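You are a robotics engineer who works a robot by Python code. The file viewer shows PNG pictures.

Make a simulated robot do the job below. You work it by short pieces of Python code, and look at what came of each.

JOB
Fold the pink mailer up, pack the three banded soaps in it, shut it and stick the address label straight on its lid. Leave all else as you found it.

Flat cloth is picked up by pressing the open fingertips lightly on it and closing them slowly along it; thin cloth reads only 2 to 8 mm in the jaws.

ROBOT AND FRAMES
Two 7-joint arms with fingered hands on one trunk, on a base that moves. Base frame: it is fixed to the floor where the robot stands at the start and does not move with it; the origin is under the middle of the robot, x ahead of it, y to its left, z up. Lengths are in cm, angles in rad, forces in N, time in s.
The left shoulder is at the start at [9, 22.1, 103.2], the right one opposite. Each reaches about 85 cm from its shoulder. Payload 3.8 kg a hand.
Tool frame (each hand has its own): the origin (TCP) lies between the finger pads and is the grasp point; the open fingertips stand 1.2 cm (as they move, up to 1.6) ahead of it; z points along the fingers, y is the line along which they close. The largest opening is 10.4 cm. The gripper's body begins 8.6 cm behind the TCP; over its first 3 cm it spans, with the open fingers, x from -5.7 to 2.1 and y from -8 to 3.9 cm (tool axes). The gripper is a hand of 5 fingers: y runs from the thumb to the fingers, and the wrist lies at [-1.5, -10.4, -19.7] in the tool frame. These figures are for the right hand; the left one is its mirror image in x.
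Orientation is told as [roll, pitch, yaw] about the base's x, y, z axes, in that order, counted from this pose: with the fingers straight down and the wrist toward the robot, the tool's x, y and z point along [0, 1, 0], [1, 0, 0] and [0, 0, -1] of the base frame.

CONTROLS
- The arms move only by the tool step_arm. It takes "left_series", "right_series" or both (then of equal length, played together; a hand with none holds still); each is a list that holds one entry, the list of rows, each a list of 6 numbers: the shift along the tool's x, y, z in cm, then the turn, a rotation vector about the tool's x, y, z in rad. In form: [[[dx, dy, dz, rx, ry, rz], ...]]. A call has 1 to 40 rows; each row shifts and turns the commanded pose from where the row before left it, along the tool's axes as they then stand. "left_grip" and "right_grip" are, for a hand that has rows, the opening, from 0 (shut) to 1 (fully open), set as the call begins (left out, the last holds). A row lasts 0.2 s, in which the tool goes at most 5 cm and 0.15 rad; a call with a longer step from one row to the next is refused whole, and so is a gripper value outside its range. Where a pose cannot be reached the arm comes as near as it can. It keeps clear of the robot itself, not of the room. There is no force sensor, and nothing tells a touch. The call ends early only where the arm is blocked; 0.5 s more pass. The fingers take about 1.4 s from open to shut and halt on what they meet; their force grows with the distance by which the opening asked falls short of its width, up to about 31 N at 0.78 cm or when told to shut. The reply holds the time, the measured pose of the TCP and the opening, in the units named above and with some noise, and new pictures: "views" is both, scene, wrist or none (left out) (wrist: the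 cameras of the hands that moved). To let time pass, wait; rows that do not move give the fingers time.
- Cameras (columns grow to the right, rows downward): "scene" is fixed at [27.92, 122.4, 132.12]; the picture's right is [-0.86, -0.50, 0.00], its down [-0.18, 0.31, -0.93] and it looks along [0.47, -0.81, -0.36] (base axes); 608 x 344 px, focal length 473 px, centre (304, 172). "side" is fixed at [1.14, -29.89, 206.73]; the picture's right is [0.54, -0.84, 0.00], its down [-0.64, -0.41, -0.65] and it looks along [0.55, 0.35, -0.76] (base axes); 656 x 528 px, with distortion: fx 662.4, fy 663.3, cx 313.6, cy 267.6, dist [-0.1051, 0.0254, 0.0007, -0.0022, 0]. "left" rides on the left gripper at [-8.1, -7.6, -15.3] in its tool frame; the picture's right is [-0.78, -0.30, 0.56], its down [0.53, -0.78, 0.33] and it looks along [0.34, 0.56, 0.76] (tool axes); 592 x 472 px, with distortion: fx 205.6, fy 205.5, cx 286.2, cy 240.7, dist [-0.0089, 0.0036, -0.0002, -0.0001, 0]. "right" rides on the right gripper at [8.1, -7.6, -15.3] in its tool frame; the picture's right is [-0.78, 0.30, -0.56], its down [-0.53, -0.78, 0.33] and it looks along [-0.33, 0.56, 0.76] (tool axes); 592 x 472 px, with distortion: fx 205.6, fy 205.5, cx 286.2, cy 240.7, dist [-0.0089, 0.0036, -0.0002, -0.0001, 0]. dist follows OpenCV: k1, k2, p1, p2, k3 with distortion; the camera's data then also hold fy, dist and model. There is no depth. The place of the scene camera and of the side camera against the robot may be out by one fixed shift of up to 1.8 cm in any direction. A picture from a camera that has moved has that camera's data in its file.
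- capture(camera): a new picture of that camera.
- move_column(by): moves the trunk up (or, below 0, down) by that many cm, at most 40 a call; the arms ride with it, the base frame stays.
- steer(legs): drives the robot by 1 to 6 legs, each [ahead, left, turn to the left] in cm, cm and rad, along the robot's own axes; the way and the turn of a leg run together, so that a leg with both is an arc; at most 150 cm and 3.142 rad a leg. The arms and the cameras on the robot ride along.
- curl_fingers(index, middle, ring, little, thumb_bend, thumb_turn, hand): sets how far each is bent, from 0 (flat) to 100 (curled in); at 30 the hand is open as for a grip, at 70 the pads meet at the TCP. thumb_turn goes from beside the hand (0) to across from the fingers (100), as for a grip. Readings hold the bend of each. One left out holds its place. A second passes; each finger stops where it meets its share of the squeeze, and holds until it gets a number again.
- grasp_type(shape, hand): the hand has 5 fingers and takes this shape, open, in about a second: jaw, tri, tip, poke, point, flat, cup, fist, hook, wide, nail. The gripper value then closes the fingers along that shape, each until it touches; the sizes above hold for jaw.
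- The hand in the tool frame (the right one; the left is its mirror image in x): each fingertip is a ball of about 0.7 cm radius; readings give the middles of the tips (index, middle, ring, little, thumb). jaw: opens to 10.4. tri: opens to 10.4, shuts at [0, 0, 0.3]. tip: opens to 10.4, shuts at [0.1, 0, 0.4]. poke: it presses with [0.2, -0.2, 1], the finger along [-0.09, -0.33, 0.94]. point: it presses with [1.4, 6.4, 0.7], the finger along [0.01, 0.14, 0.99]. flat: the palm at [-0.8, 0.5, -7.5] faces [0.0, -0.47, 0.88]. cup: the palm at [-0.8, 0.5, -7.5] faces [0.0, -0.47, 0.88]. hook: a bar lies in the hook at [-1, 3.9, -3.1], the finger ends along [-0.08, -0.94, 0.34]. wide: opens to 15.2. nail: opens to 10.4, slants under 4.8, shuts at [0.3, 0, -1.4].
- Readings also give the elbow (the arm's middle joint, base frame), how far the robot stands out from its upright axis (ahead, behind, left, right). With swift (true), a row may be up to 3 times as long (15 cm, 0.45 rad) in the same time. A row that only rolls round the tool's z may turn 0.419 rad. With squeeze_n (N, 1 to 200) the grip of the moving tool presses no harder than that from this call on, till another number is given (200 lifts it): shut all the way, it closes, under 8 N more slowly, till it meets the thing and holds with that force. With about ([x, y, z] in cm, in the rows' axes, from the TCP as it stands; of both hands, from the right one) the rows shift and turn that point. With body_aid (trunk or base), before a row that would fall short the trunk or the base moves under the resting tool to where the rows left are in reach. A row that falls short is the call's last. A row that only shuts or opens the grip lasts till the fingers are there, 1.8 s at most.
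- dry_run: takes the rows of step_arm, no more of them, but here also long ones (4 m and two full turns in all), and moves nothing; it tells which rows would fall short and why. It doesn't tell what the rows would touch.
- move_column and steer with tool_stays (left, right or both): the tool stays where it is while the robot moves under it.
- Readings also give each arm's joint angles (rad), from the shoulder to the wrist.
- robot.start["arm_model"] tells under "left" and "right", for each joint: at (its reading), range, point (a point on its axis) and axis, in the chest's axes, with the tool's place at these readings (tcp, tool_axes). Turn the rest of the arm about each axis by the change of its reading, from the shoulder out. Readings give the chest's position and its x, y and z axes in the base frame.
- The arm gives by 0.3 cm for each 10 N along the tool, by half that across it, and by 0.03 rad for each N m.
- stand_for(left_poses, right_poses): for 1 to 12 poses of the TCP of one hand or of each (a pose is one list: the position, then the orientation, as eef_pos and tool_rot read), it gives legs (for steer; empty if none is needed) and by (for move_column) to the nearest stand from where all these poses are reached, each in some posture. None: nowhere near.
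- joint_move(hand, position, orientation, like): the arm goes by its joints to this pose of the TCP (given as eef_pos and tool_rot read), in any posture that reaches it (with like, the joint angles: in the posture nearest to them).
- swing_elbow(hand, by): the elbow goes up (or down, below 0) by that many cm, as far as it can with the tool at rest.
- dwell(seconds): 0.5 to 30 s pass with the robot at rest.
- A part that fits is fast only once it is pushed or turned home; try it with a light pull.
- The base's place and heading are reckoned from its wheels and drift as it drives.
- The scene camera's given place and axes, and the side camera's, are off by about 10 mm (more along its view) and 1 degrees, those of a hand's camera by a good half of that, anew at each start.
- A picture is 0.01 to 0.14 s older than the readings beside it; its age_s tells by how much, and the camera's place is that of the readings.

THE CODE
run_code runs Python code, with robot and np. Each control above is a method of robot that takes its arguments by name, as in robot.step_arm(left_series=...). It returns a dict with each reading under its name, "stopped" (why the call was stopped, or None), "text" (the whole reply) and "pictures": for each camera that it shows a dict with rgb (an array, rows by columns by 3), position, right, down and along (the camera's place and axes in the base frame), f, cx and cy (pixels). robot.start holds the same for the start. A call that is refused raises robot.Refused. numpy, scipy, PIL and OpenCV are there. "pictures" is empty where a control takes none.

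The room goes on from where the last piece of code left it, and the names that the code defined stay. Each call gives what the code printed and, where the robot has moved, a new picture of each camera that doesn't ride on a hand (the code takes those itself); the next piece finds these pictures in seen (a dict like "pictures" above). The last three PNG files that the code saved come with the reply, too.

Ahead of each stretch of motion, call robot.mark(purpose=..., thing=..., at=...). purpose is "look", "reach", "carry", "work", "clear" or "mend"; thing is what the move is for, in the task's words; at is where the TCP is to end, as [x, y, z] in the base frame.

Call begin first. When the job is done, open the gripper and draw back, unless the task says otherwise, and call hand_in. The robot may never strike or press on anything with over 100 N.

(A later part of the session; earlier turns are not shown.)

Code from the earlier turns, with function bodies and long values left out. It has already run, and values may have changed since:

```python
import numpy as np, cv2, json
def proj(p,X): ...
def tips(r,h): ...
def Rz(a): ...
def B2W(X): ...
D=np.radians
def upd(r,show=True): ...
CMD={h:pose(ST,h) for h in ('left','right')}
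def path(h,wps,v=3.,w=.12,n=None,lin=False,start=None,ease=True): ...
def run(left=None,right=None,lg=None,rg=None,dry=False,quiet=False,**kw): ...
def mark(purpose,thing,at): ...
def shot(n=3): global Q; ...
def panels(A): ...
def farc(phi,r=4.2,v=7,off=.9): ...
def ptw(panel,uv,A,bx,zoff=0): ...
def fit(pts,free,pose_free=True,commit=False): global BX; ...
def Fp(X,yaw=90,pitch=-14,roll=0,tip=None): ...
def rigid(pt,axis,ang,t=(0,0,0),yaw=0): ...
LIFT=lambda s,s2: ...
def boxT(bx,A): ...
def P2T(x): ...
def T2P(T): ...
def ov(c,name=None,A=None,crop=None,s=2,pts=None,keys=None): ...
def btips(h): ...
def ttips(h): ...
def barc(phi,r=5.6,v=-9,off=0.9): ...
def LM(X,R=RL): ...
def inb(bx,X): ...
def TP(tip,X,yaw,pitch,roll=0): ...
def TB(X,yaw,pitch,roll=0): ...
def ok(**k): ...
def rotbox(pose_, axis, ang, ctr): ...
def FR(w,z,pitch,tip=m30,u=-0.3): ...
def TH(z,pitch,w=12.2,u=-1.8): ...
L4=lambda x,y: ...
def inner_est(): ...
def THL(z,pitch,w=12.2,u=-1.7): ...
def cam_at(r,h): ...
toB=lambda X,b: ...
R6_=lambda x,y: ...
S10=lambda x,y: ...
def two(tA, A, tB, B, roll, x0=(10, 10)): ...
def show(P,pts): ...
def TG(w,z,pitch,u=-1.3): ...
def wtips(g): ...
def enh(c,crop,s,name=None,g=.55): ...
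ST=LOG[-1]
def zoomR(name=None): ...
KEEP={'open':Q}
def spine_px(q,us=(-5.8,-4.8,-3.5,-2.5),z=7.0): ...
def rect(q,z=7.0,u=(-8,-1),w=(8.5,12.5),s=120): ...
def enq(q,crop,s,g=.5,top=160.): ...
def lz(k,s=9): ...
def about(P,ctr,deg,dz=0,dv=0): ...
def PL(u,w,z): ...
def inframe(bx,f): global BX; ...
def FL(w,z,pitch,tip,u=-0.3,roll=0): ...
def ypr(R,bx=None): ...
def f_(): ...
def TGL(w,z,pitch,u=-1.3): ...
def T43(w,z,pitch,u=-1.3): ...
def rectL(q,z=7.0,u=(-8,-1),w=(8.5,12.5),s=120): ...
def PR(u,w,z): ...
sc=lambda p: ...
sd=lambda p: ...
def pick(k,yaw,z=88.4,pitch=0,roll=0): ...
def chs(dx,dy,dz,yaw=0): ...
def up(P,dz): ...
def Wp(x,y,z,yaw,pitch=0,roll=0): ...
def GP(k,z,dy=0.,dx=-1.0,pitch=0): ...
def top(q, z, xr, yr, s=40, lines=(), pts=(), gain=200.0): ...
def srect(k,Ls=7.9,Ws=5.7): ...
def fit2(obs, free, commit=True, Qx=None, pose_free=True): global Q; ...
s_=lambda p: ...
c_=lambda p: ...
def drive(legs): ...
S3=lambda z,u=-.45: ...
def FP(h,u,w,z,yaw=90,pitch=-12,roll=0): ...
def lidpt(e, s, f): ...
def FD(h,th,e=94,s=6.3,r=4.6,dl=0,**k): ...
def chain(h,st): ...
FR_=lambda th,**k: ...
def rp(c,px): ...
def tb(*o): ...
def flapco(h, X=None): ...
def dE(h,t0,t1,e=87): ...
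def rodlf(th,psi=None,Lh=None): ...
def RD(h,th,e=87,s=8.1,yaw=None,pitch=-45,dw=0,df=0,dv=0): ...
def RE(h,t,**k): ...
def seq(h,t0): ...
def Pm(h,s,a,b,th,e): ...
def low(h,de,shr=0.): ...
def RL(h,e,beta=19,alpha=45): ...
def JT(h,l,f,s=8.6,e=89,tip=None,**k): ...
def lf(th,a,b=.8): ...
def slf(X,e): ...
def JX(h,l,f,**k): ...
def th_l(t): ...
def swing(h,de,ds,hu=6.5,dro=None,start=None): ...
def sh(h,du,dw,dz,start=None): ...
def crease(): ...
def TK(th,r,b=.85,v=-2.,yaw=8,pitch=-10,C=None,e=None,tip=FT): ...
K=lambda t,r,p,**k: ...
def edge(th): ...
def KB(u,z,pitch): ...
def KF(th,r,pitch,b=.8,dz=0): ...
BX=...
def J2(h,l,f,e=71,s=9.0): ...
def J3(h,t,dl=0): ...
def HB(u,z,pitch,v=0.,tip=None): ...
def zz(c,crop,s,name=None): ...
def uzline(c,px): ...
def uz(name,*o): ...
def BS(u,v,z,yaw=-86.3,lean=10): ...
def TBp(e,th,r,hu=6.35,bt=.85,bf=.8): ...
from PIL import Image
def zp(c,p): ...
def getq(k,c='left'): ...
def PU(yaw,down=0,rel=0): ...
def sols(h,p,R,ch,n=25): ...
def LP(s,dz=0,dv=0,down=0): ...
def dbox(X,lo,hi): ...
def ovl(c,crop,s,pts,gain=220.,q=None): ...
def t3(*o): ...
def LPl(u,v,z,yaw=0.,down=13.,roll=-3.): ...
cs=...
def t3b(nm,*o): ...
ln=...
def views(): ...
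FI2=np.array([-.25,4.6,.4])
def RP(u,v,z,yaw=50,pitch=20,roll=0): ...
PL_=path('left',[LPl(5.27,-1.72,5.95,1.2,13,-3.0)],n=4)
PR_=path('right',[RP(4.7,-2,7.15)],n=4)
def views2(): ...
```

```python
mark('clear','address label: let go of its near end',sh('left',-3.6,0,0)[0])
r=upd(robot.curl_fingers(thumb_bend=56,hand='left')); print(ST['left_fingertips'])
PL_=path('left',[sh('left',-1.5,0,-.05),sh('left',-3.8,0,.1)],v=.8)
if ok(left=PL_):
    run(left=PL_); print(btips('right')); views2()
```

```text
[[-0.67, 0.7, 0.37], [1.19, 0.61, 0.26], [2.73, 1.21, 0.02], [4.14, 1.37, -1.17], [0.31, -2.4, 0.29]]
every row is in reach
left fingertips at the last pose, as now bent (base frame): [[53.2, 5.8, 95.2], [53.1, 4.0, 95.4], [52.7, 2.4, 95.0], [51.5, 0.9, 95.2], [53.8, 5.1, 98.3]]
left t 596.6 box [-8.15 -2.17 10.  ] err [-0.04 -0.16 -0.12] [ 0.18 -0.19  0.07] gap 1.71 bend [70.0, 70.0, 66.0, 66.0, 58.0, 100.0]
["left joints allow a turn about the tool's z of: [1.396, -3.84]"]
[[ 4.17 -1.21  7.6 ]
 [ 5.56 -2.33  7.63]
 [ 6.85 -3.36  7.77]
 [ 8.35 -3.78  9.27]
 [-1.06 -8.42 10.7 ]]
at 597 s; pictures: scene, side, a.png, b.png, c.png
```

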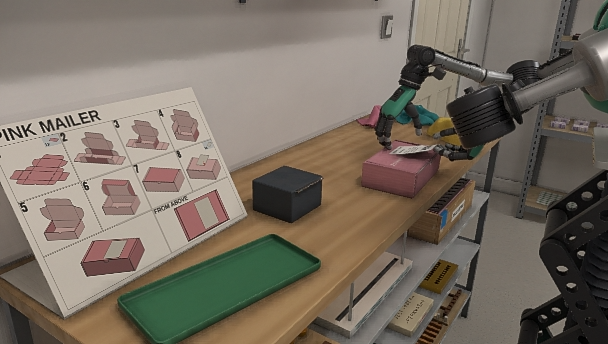

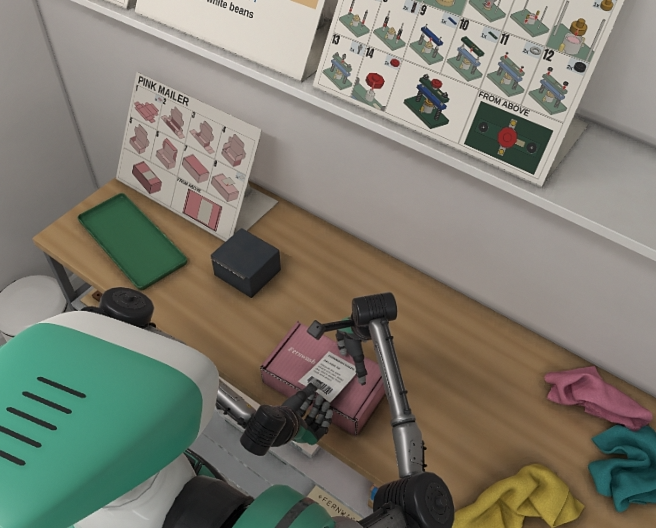

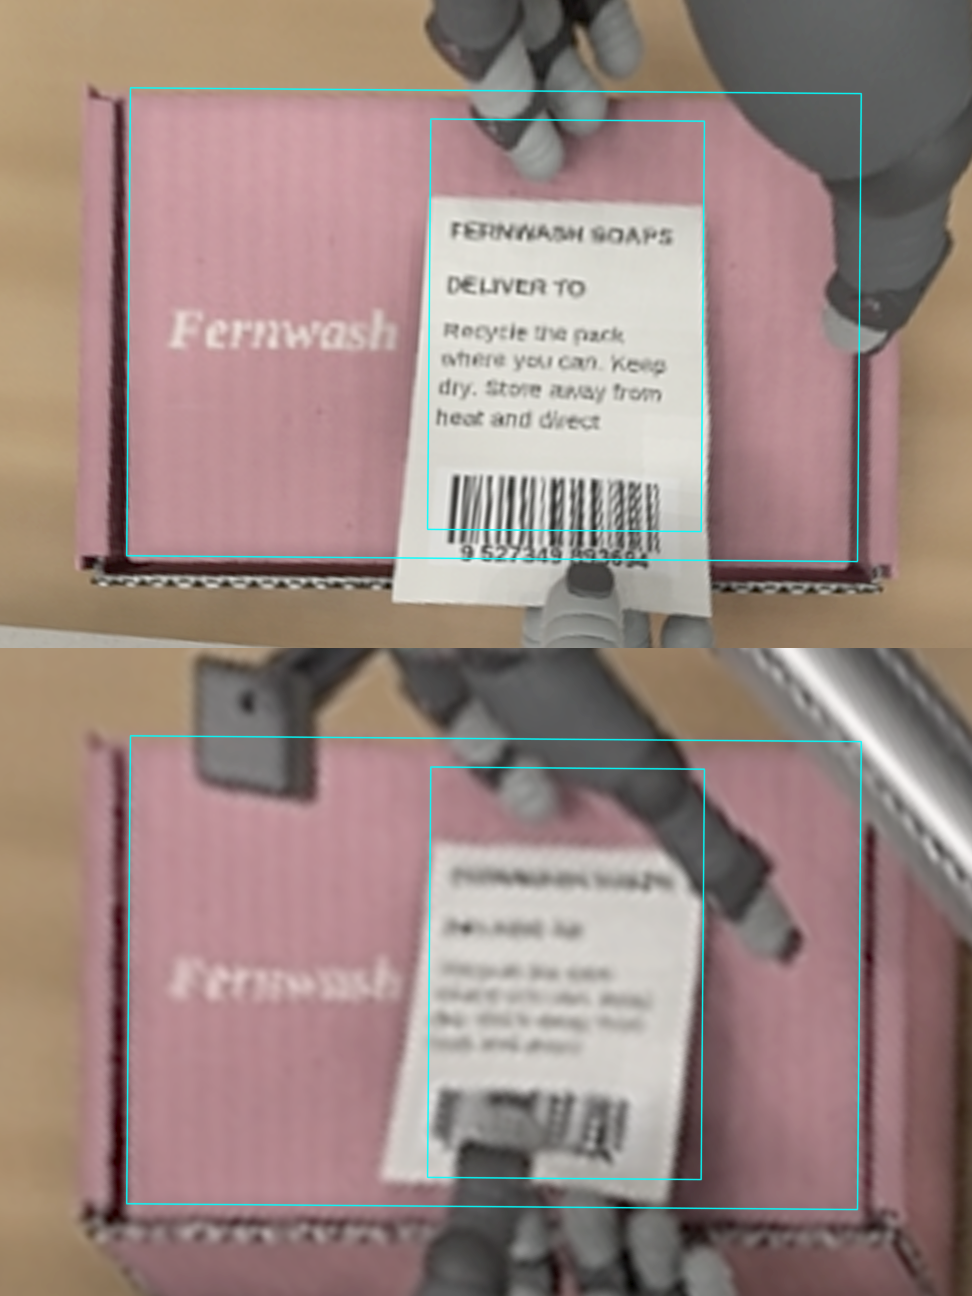

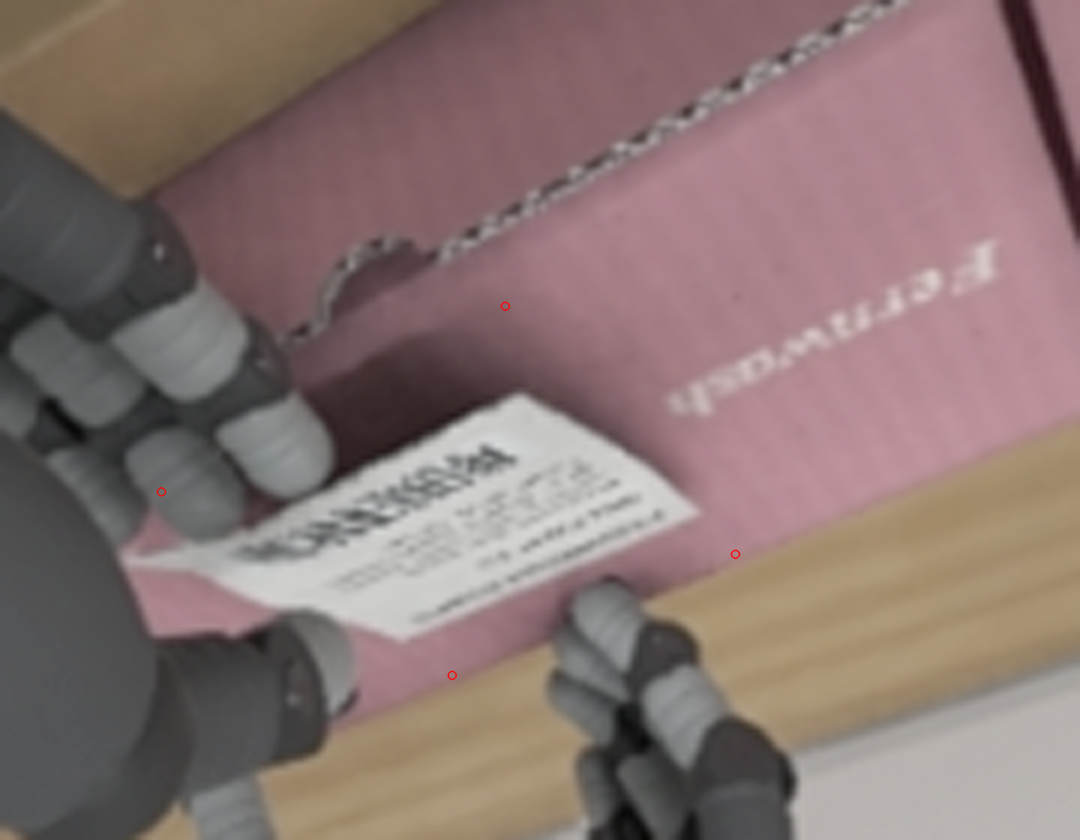

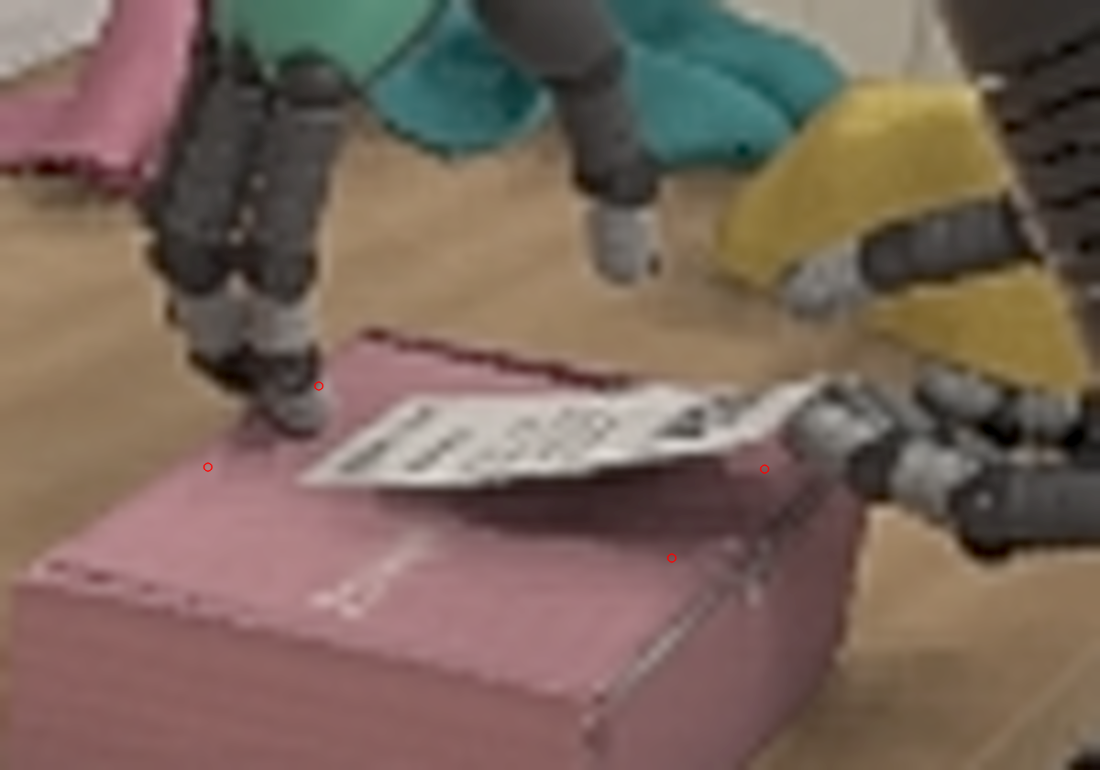

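```python
KEEP['slid']=Q
cc=proj(Q['right'],np.array([B2W([-2,-2,8])]))[0]; print(cc)
ZO={'side':((280,320),10),'scene':((372,125),14),'right':((int(cc[0])-95,int(cc[1])-85),6),'left':((240,215),7)}
tp=list(tips(ST,'left'))
x,y=ZO['right'][0]; print(x,y)
Image.fromarray(ovl('right',(x,y,x+190,y+170),6,tp,gain=255)).save('a.png')
Image.fromarray(ovl('side',(280,320,380,420),10,tp,gain=255)).save('b.png')
Image.fromarray(ovl('scene',(372,125,462,175),14,tp,gain=255)).save('c.png')
print(btips('left'))
```

```text
[233.72 252.25]
138 167
[[-7.89 -1.54  9.21]
 [-8.   -3.26  9.27]
 [-8.43 -4.96  8.76]
 [-9.5  -6.38  9.13]
 [-7.33 -2.27 12.39]]
at 597 s; pictures: a.png, b.png, c.png
```

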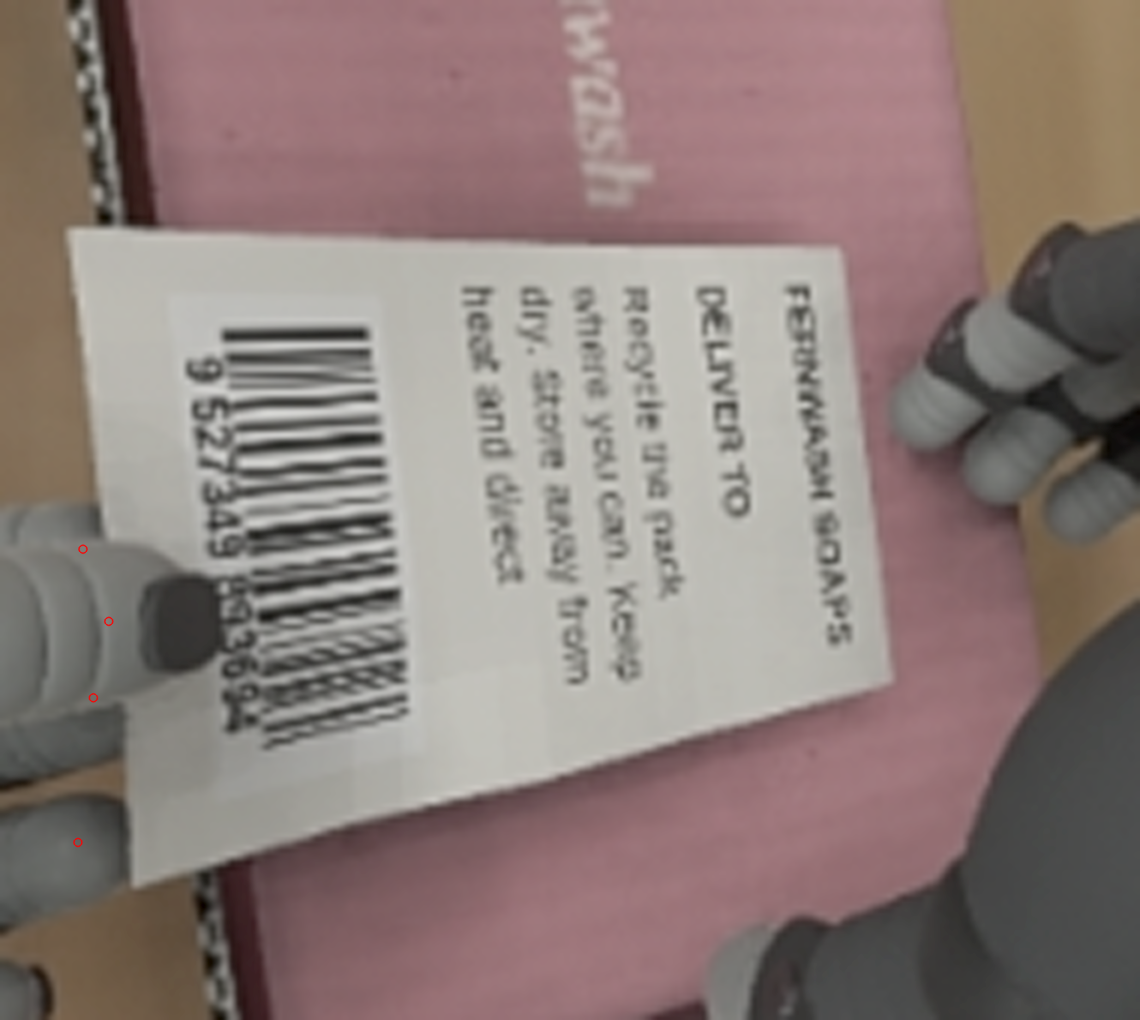

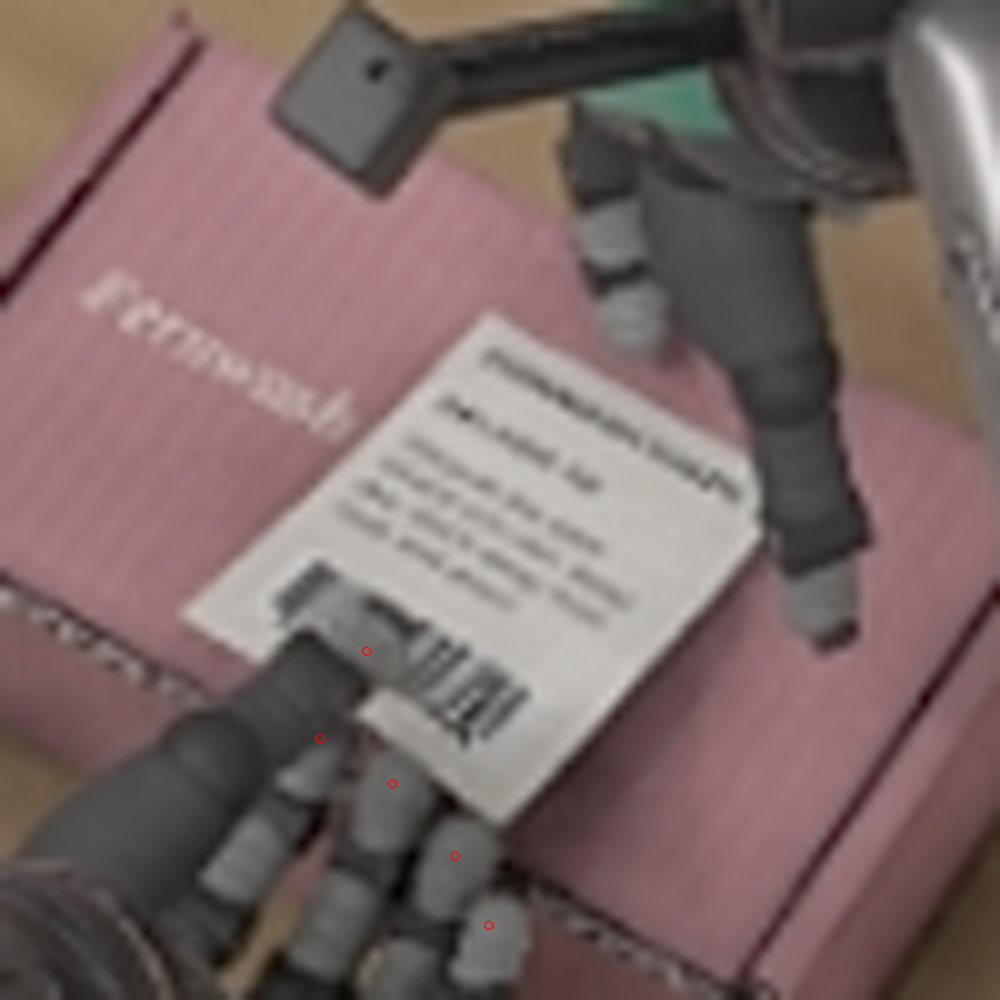

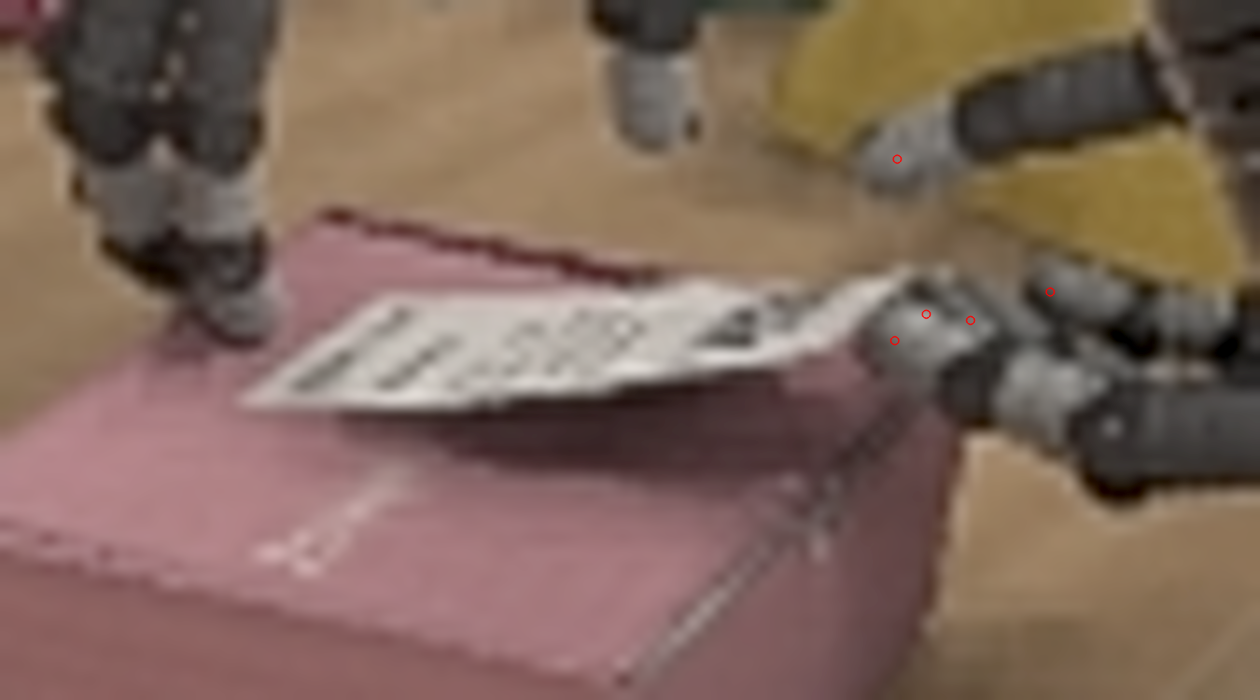

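```python
ZO['left']=((240,195),6)
a=t3b('FL',('right',(840,247)),('side',(488,311)),('scene',(238,405)),('left',(700,513)))
b=t3b('FR',('right',(893,681)),('scene',(378,297)),('left',(402,641)))
c=t3b('NL',('right',(68,229)),('side',(183,613)),('left',(523,392)))
d=t3b('NR',('right',(133,886)),('side',(502,826)),('left',(125,558)))
print(np.linalg.norm(a-b),np.linalg.norm(a-c),np.linalg.norm(b-d),np.linalg.norm(c-d))
```

```text
FL [3.38 1.78 6.69] [0.05, 0.12, 0.1, 0.08]
FR [ 3.2  -5.79  6.72] [0.03, 0.08, 0.09]
NL [-7.41  2.06  9.76] [0.1, 0.15, 0.08]
NR [-7.71 -5.44  9.22] [0.18, 0.12, 0.18]
7.572863874109263 11.22938310871074 11.196291179082628 7.524200981481561
at 597 s; pictures: none, as the robot has not moved
```

```python
pL,RL_=CMD['left']; piv=B2W([-7.55,-2.4,9.6])
def LQ(du,dv,dz,dyaw,base=None):
    p,R=(pL,RL_) if base is None else base; M=Rz(D(dyaw)); return (piv+M@(p-piv)+Rz(BX['th'])@np.array([du,dv,dz]),M@R)
PR_=path('right',[RP(4.3,-2.2,10)],n=3)
PL_=[CMD['left']]*2+path('left',[LQ(2.2,-.25,0,1.4)],n=6)
if ok(left=PL_,right=PR_):
    mark('mend','address label: push it back to its place',PL_[-1][0])
    run(left=PL_,right=PR_); print(btips('left')); views2()
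```

```text
every row is in reach
left fingertips at the last pose, as now bent (base frame): [[55.3, 5.5, 95.2], [55.3, 3.8, 95.3], [54.9, 2.1, 94.9], [53.8, 0.6, 95.1], [56.0, 4.8, 98.4]]
right fingertips at the last pose, as now bent (base frame): [[64.9, 5.7, 95.9], [66.2, 4.6, 95.9], [67.5, 3.5, 96.1], [69.0, 3.1, 97.6], [59.6, -1.4, 99.1]]
left t 598.7 box [-6.06 -2.46 10.05] err [-0.14 -0.19 -0.07] [ 0.2  -0.    0.39] gap 1.71 bend [70.0, 70.0, 66.0, 66.0, 58.0, 100.0]
right t 598.7 box [ 1.45 -5.23 11.78] err [-0.07 -0.18 -0.17] [0.34 0.13 0.01] gap 7.77 bend [40.0, 40.0, 40.0, 41.0, 41.0, 99.0]
["left joints allow a turn about the tool's z of: [1.396, -3.84]", "right joints allow a turn about the tool's z of: [2.443, -1.396]"]
[[-5.82 -1.82  9.26]
 [-5.87 -3.55  9.31]
 [-6.26 -5.26  8.81]
 [-7.28 -6.72  9.18]
 [-5.23 -2.54 12.43]]
at 599 s; pictures: scene, side, a.png, b.png, c.png
```

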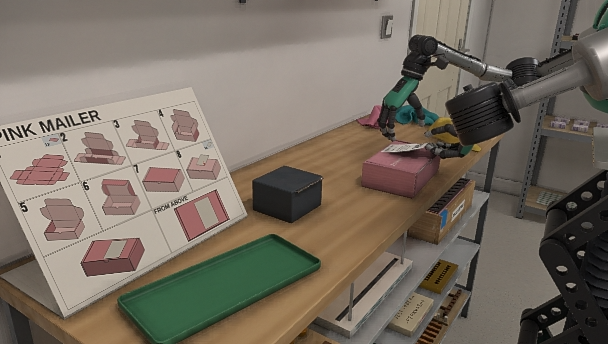

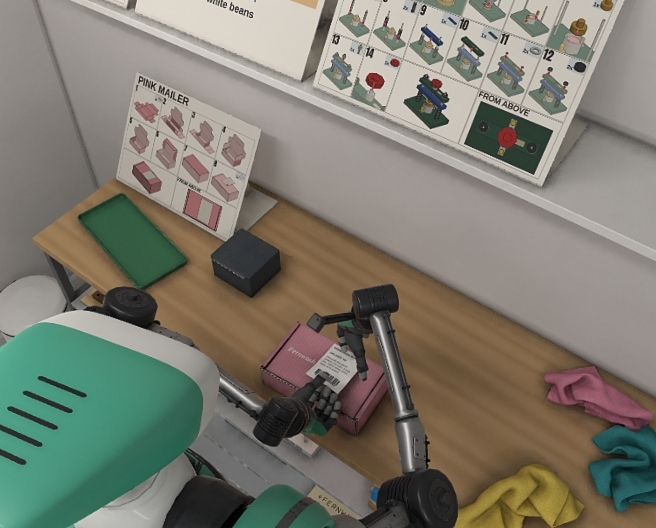

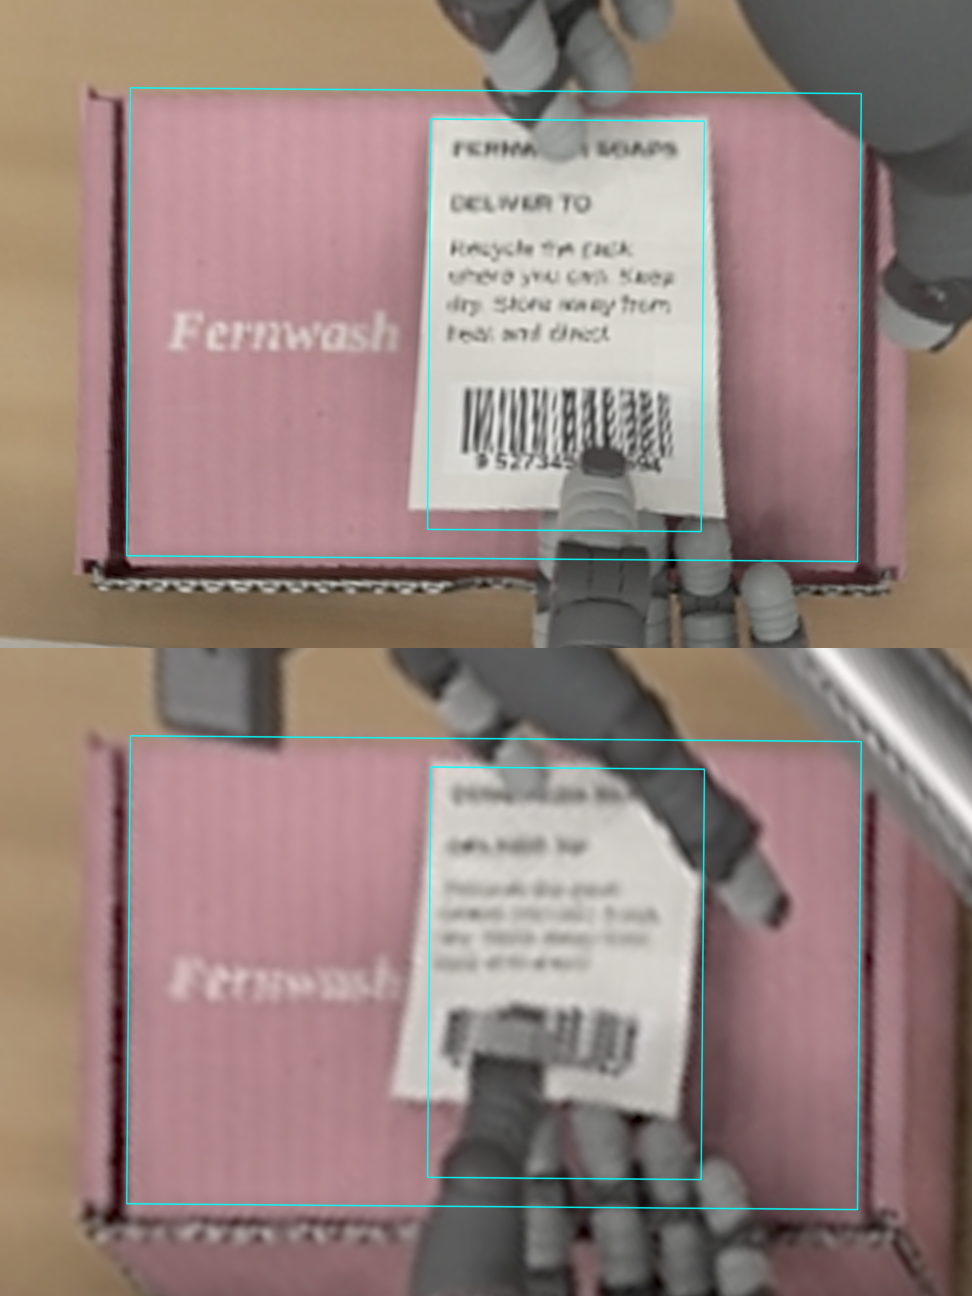

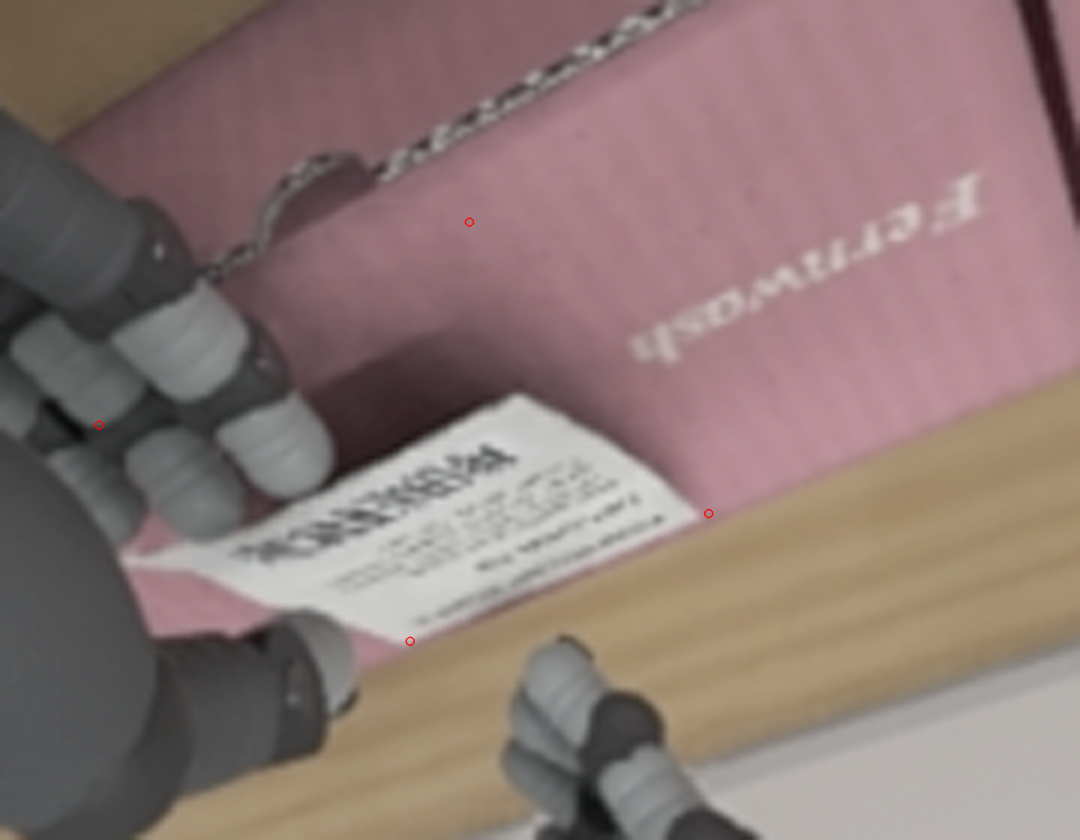

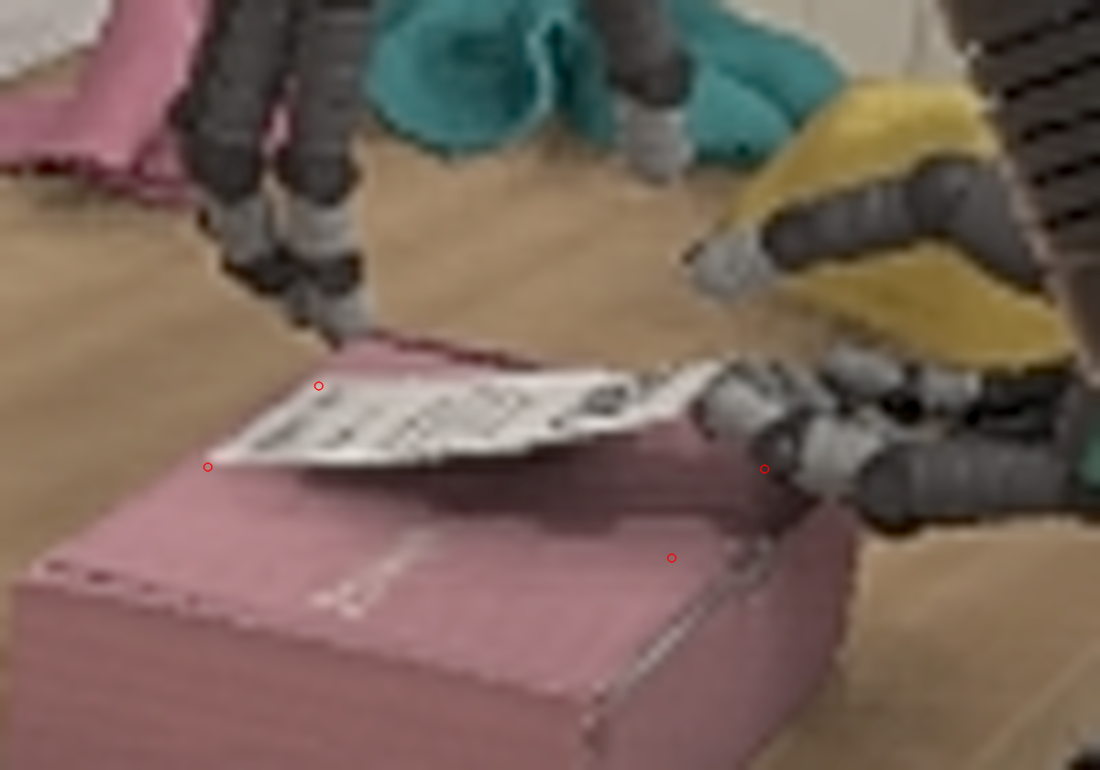

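```python
PL_=[sh('left',-2.4,0,0)]
if ok(left=PL_):
    mark('clear','address label: drop its near end onto the lid',PL_[-1][0])
    run(left=PL_); print(btips('left')); views2()
```

```text
every row is in reach
left fingertips at the last pose, as now bent (base frame): [[52.9, 5.5, 95.2], [52.9, 3.8, 95.3], [52.5, 2.1, 94.9], [51.4, 0.6, 95.2], [53.6, 4.9, 98.4]]
left t 599.4 box [-8.49 -2.47 10.1 ] err [-0.17 -0.2  -0.02] [ 0.18 -0.01  0.27] gap 1.7 bend [70.0, 70.0, 66.0, 66.0, 58.0, 100.0]
["left joints allow a turn about the tool's z of: [1.396, -4.014]"]
[[-8.25 -1.83  9.31]
 [-8.3  -3.56  9.36]
 [-8.69 -5.27  8.86]
 [-9.72 -6.72  9.23]
 [-7.66 -2.55 12.48]]
at 600 s; pictures: scene, side, a.png, b.png, c.png
```

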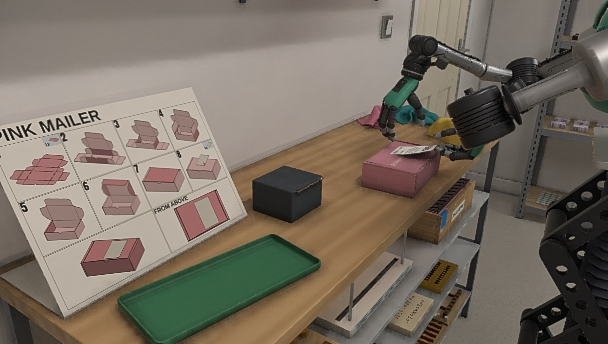

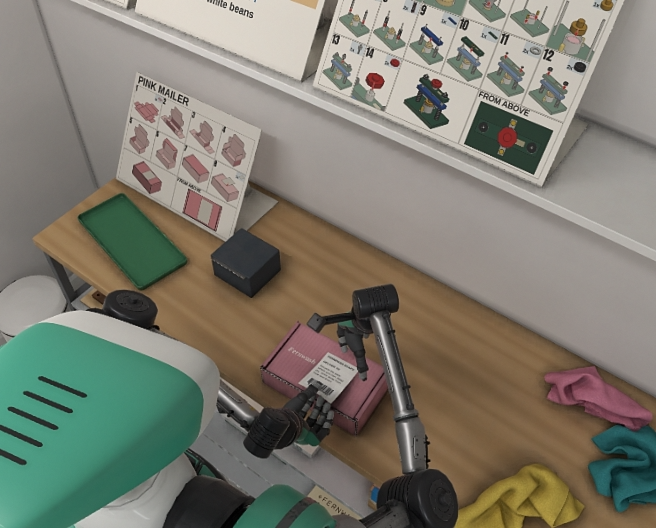

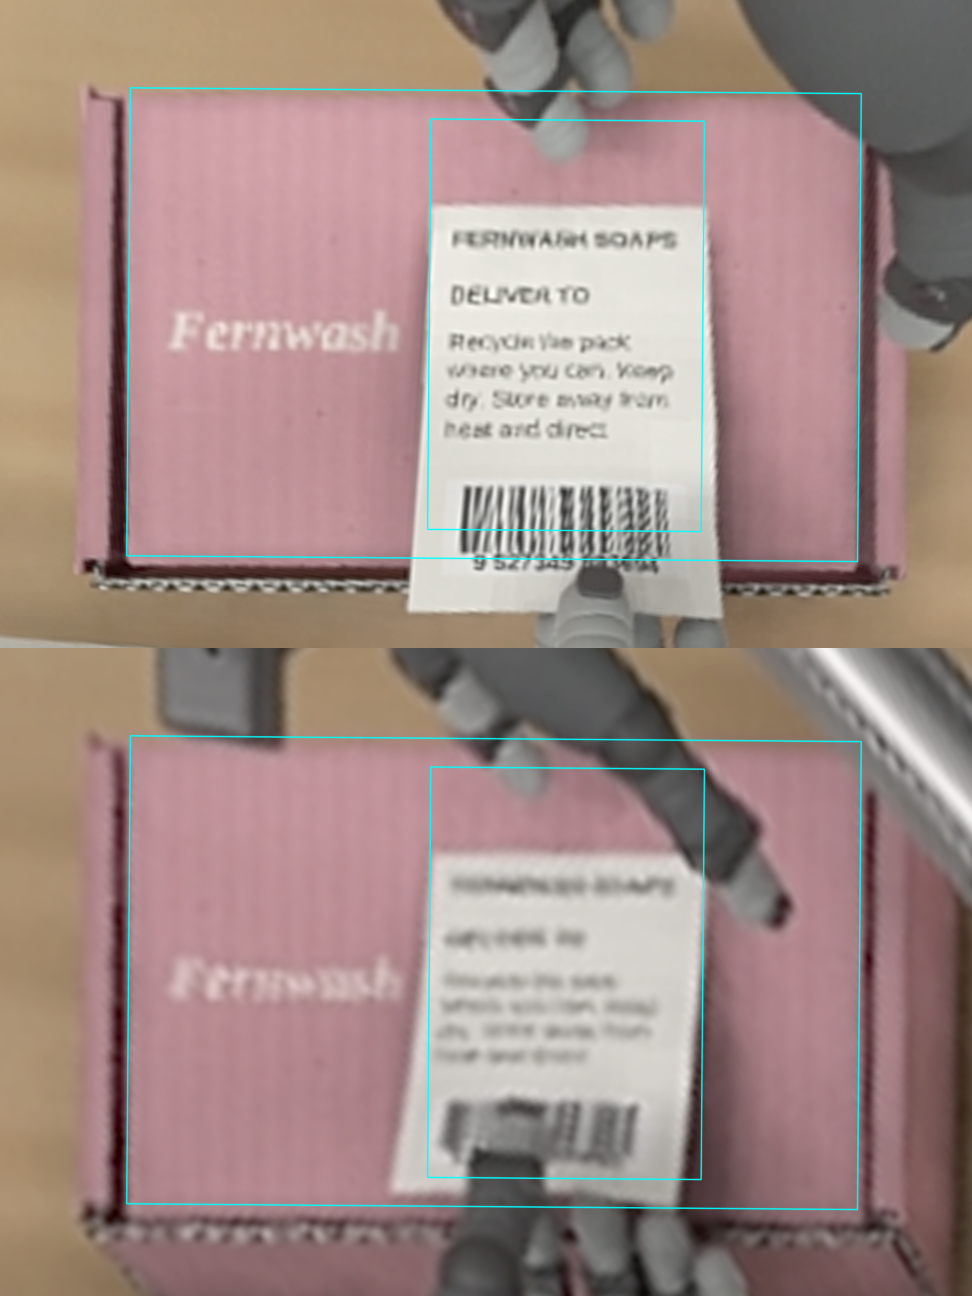

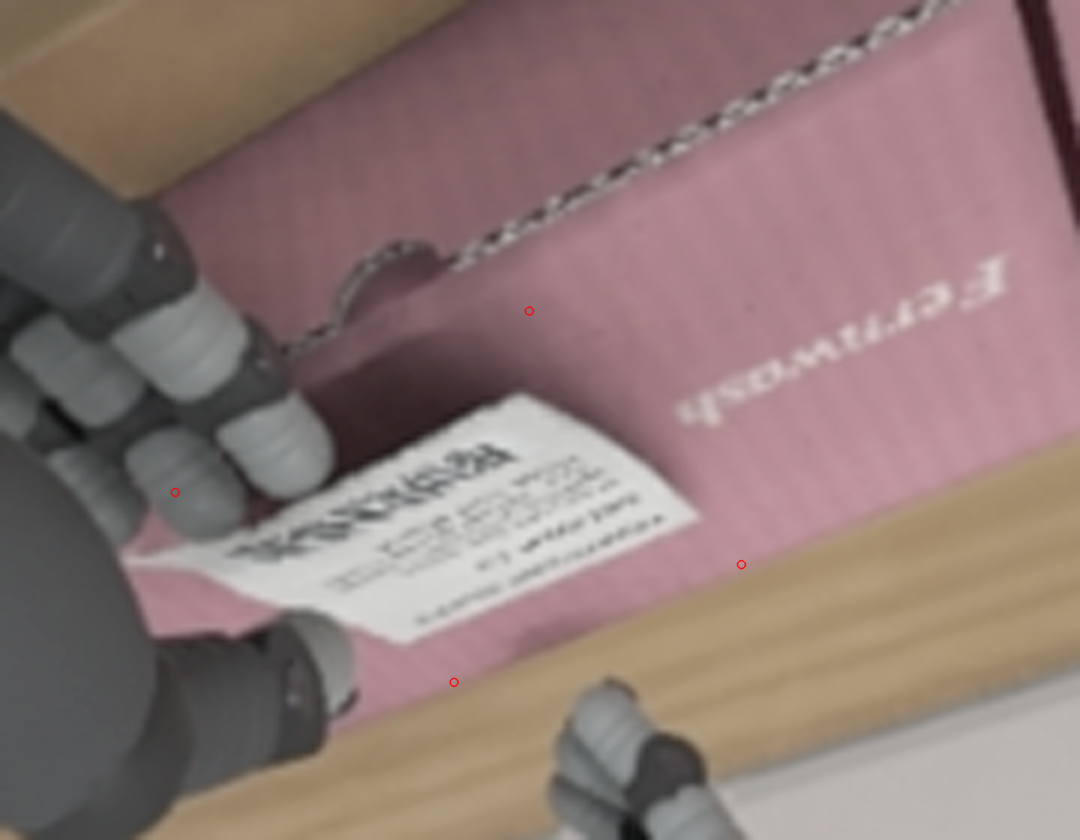

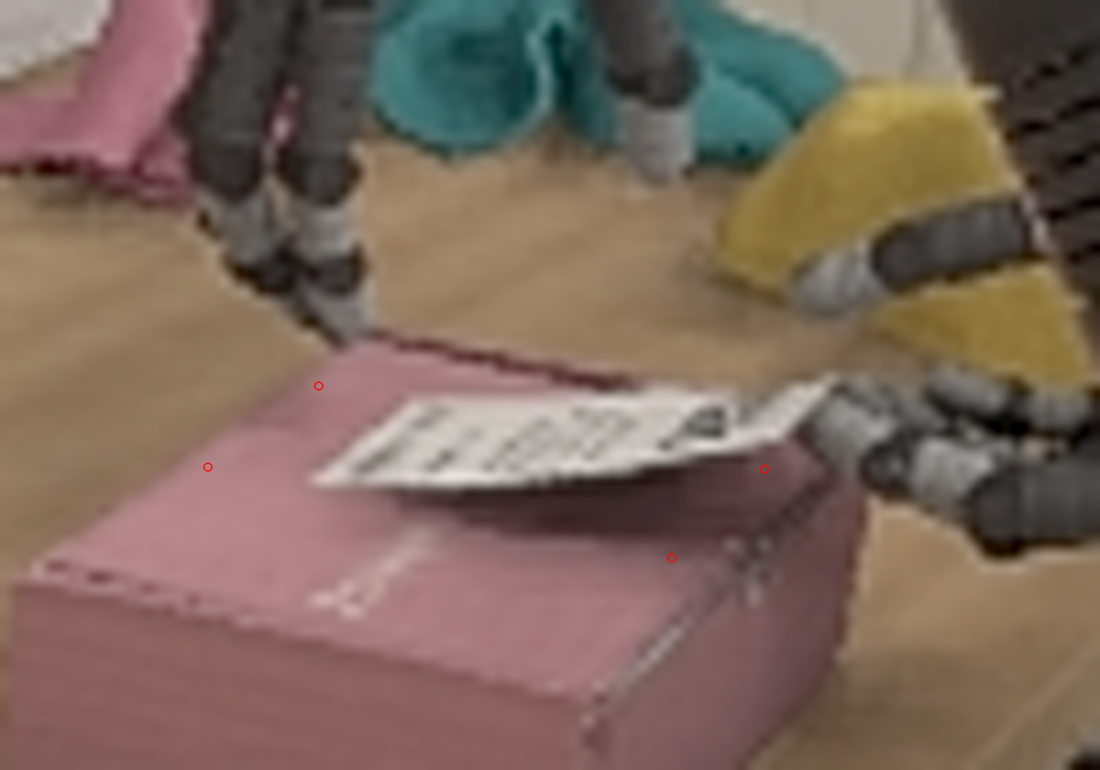

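```python
def RT(u,v,z,yaw=88,pitch=-1.5,roll=0):
    p,R=TP(np.array([0,0,.35]),[u,v,z],yaw,pitch,roll); return (p+np.array([.1,.2,0]),R)
PR_=path('right',[RT(3.2,-2.6,11,72,6),RT(3.35,-2.05,9.3)],v=1.5,w=.1)
PL_=path('left',[LQ(2.15,-.25,-.05,1.3)],n=6)
print(len(PR_))
if ok(left=PL_,right=PR_):
    mark('mend','address label: back to its place, right hand over its far end',PR_[-1][0])
    run(left=PL_,right=PR_,rg=.23); print(btips('right')); print(btips('left')); views2()
```

```text
9
every row is in reach
left fingertips at the last pose, as now bent (base frame): [[55.3, 5.5, 95.2], [55.3, 3.8, 95.3], [54.9, 2.1, 94.8], [53.8, 0.6, 95.1], [55.9, 4.8, 98.3]]
right fingertips at the last pose, as now bent (base frame): [[64.1, 9.9, 95.3], [65.8, 9.8, 95.3], [67.5, 9.8, 95.6], [68.9, 9.8, 97.2], [64.3, 0.5, 95.1]]
left t 601.8 box [-6.11 -2.55 10.  ] err [-0.15 -0.28 -0.07] [0.13 0.04 0.26] gap 1.7 bend [70.0, 70.0, 66.0, 66.0, 58.0, 100.0]
right t 601.8 box [ 3.36 -2.04  9.56] err [-0.09 -0.19 -0.09] [ 0.15 -0.18 -0.17] gap 2.54 bend [61.0, 61.0, 61.0, 61.0, 60.0, 100.0]
["left joints allow a turn about the tool's z of: [1.396, -3.84]", "right joints allow a turn about the tool's z of: [2.443, -1.047]"]
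[[ 2.81 -0.07  9.24]
 [ 4.51 -0.18  9.21]
 [ 6.17 -0.29  9.52]
 [ 7.59 -0.12 10.82]
 [ 3.38 -3.89  9.32]]
[[-5.88 -1.92  9.21]
 [-5.94 -3.64  9.27]
 [-6.33 -5.35  8.76]
 [-7.36 -6.8   9.14]
 [-5.28 -2.63 12.38]]
at 602 s; pictures: scene, side, a.png, b.png, c.png
```

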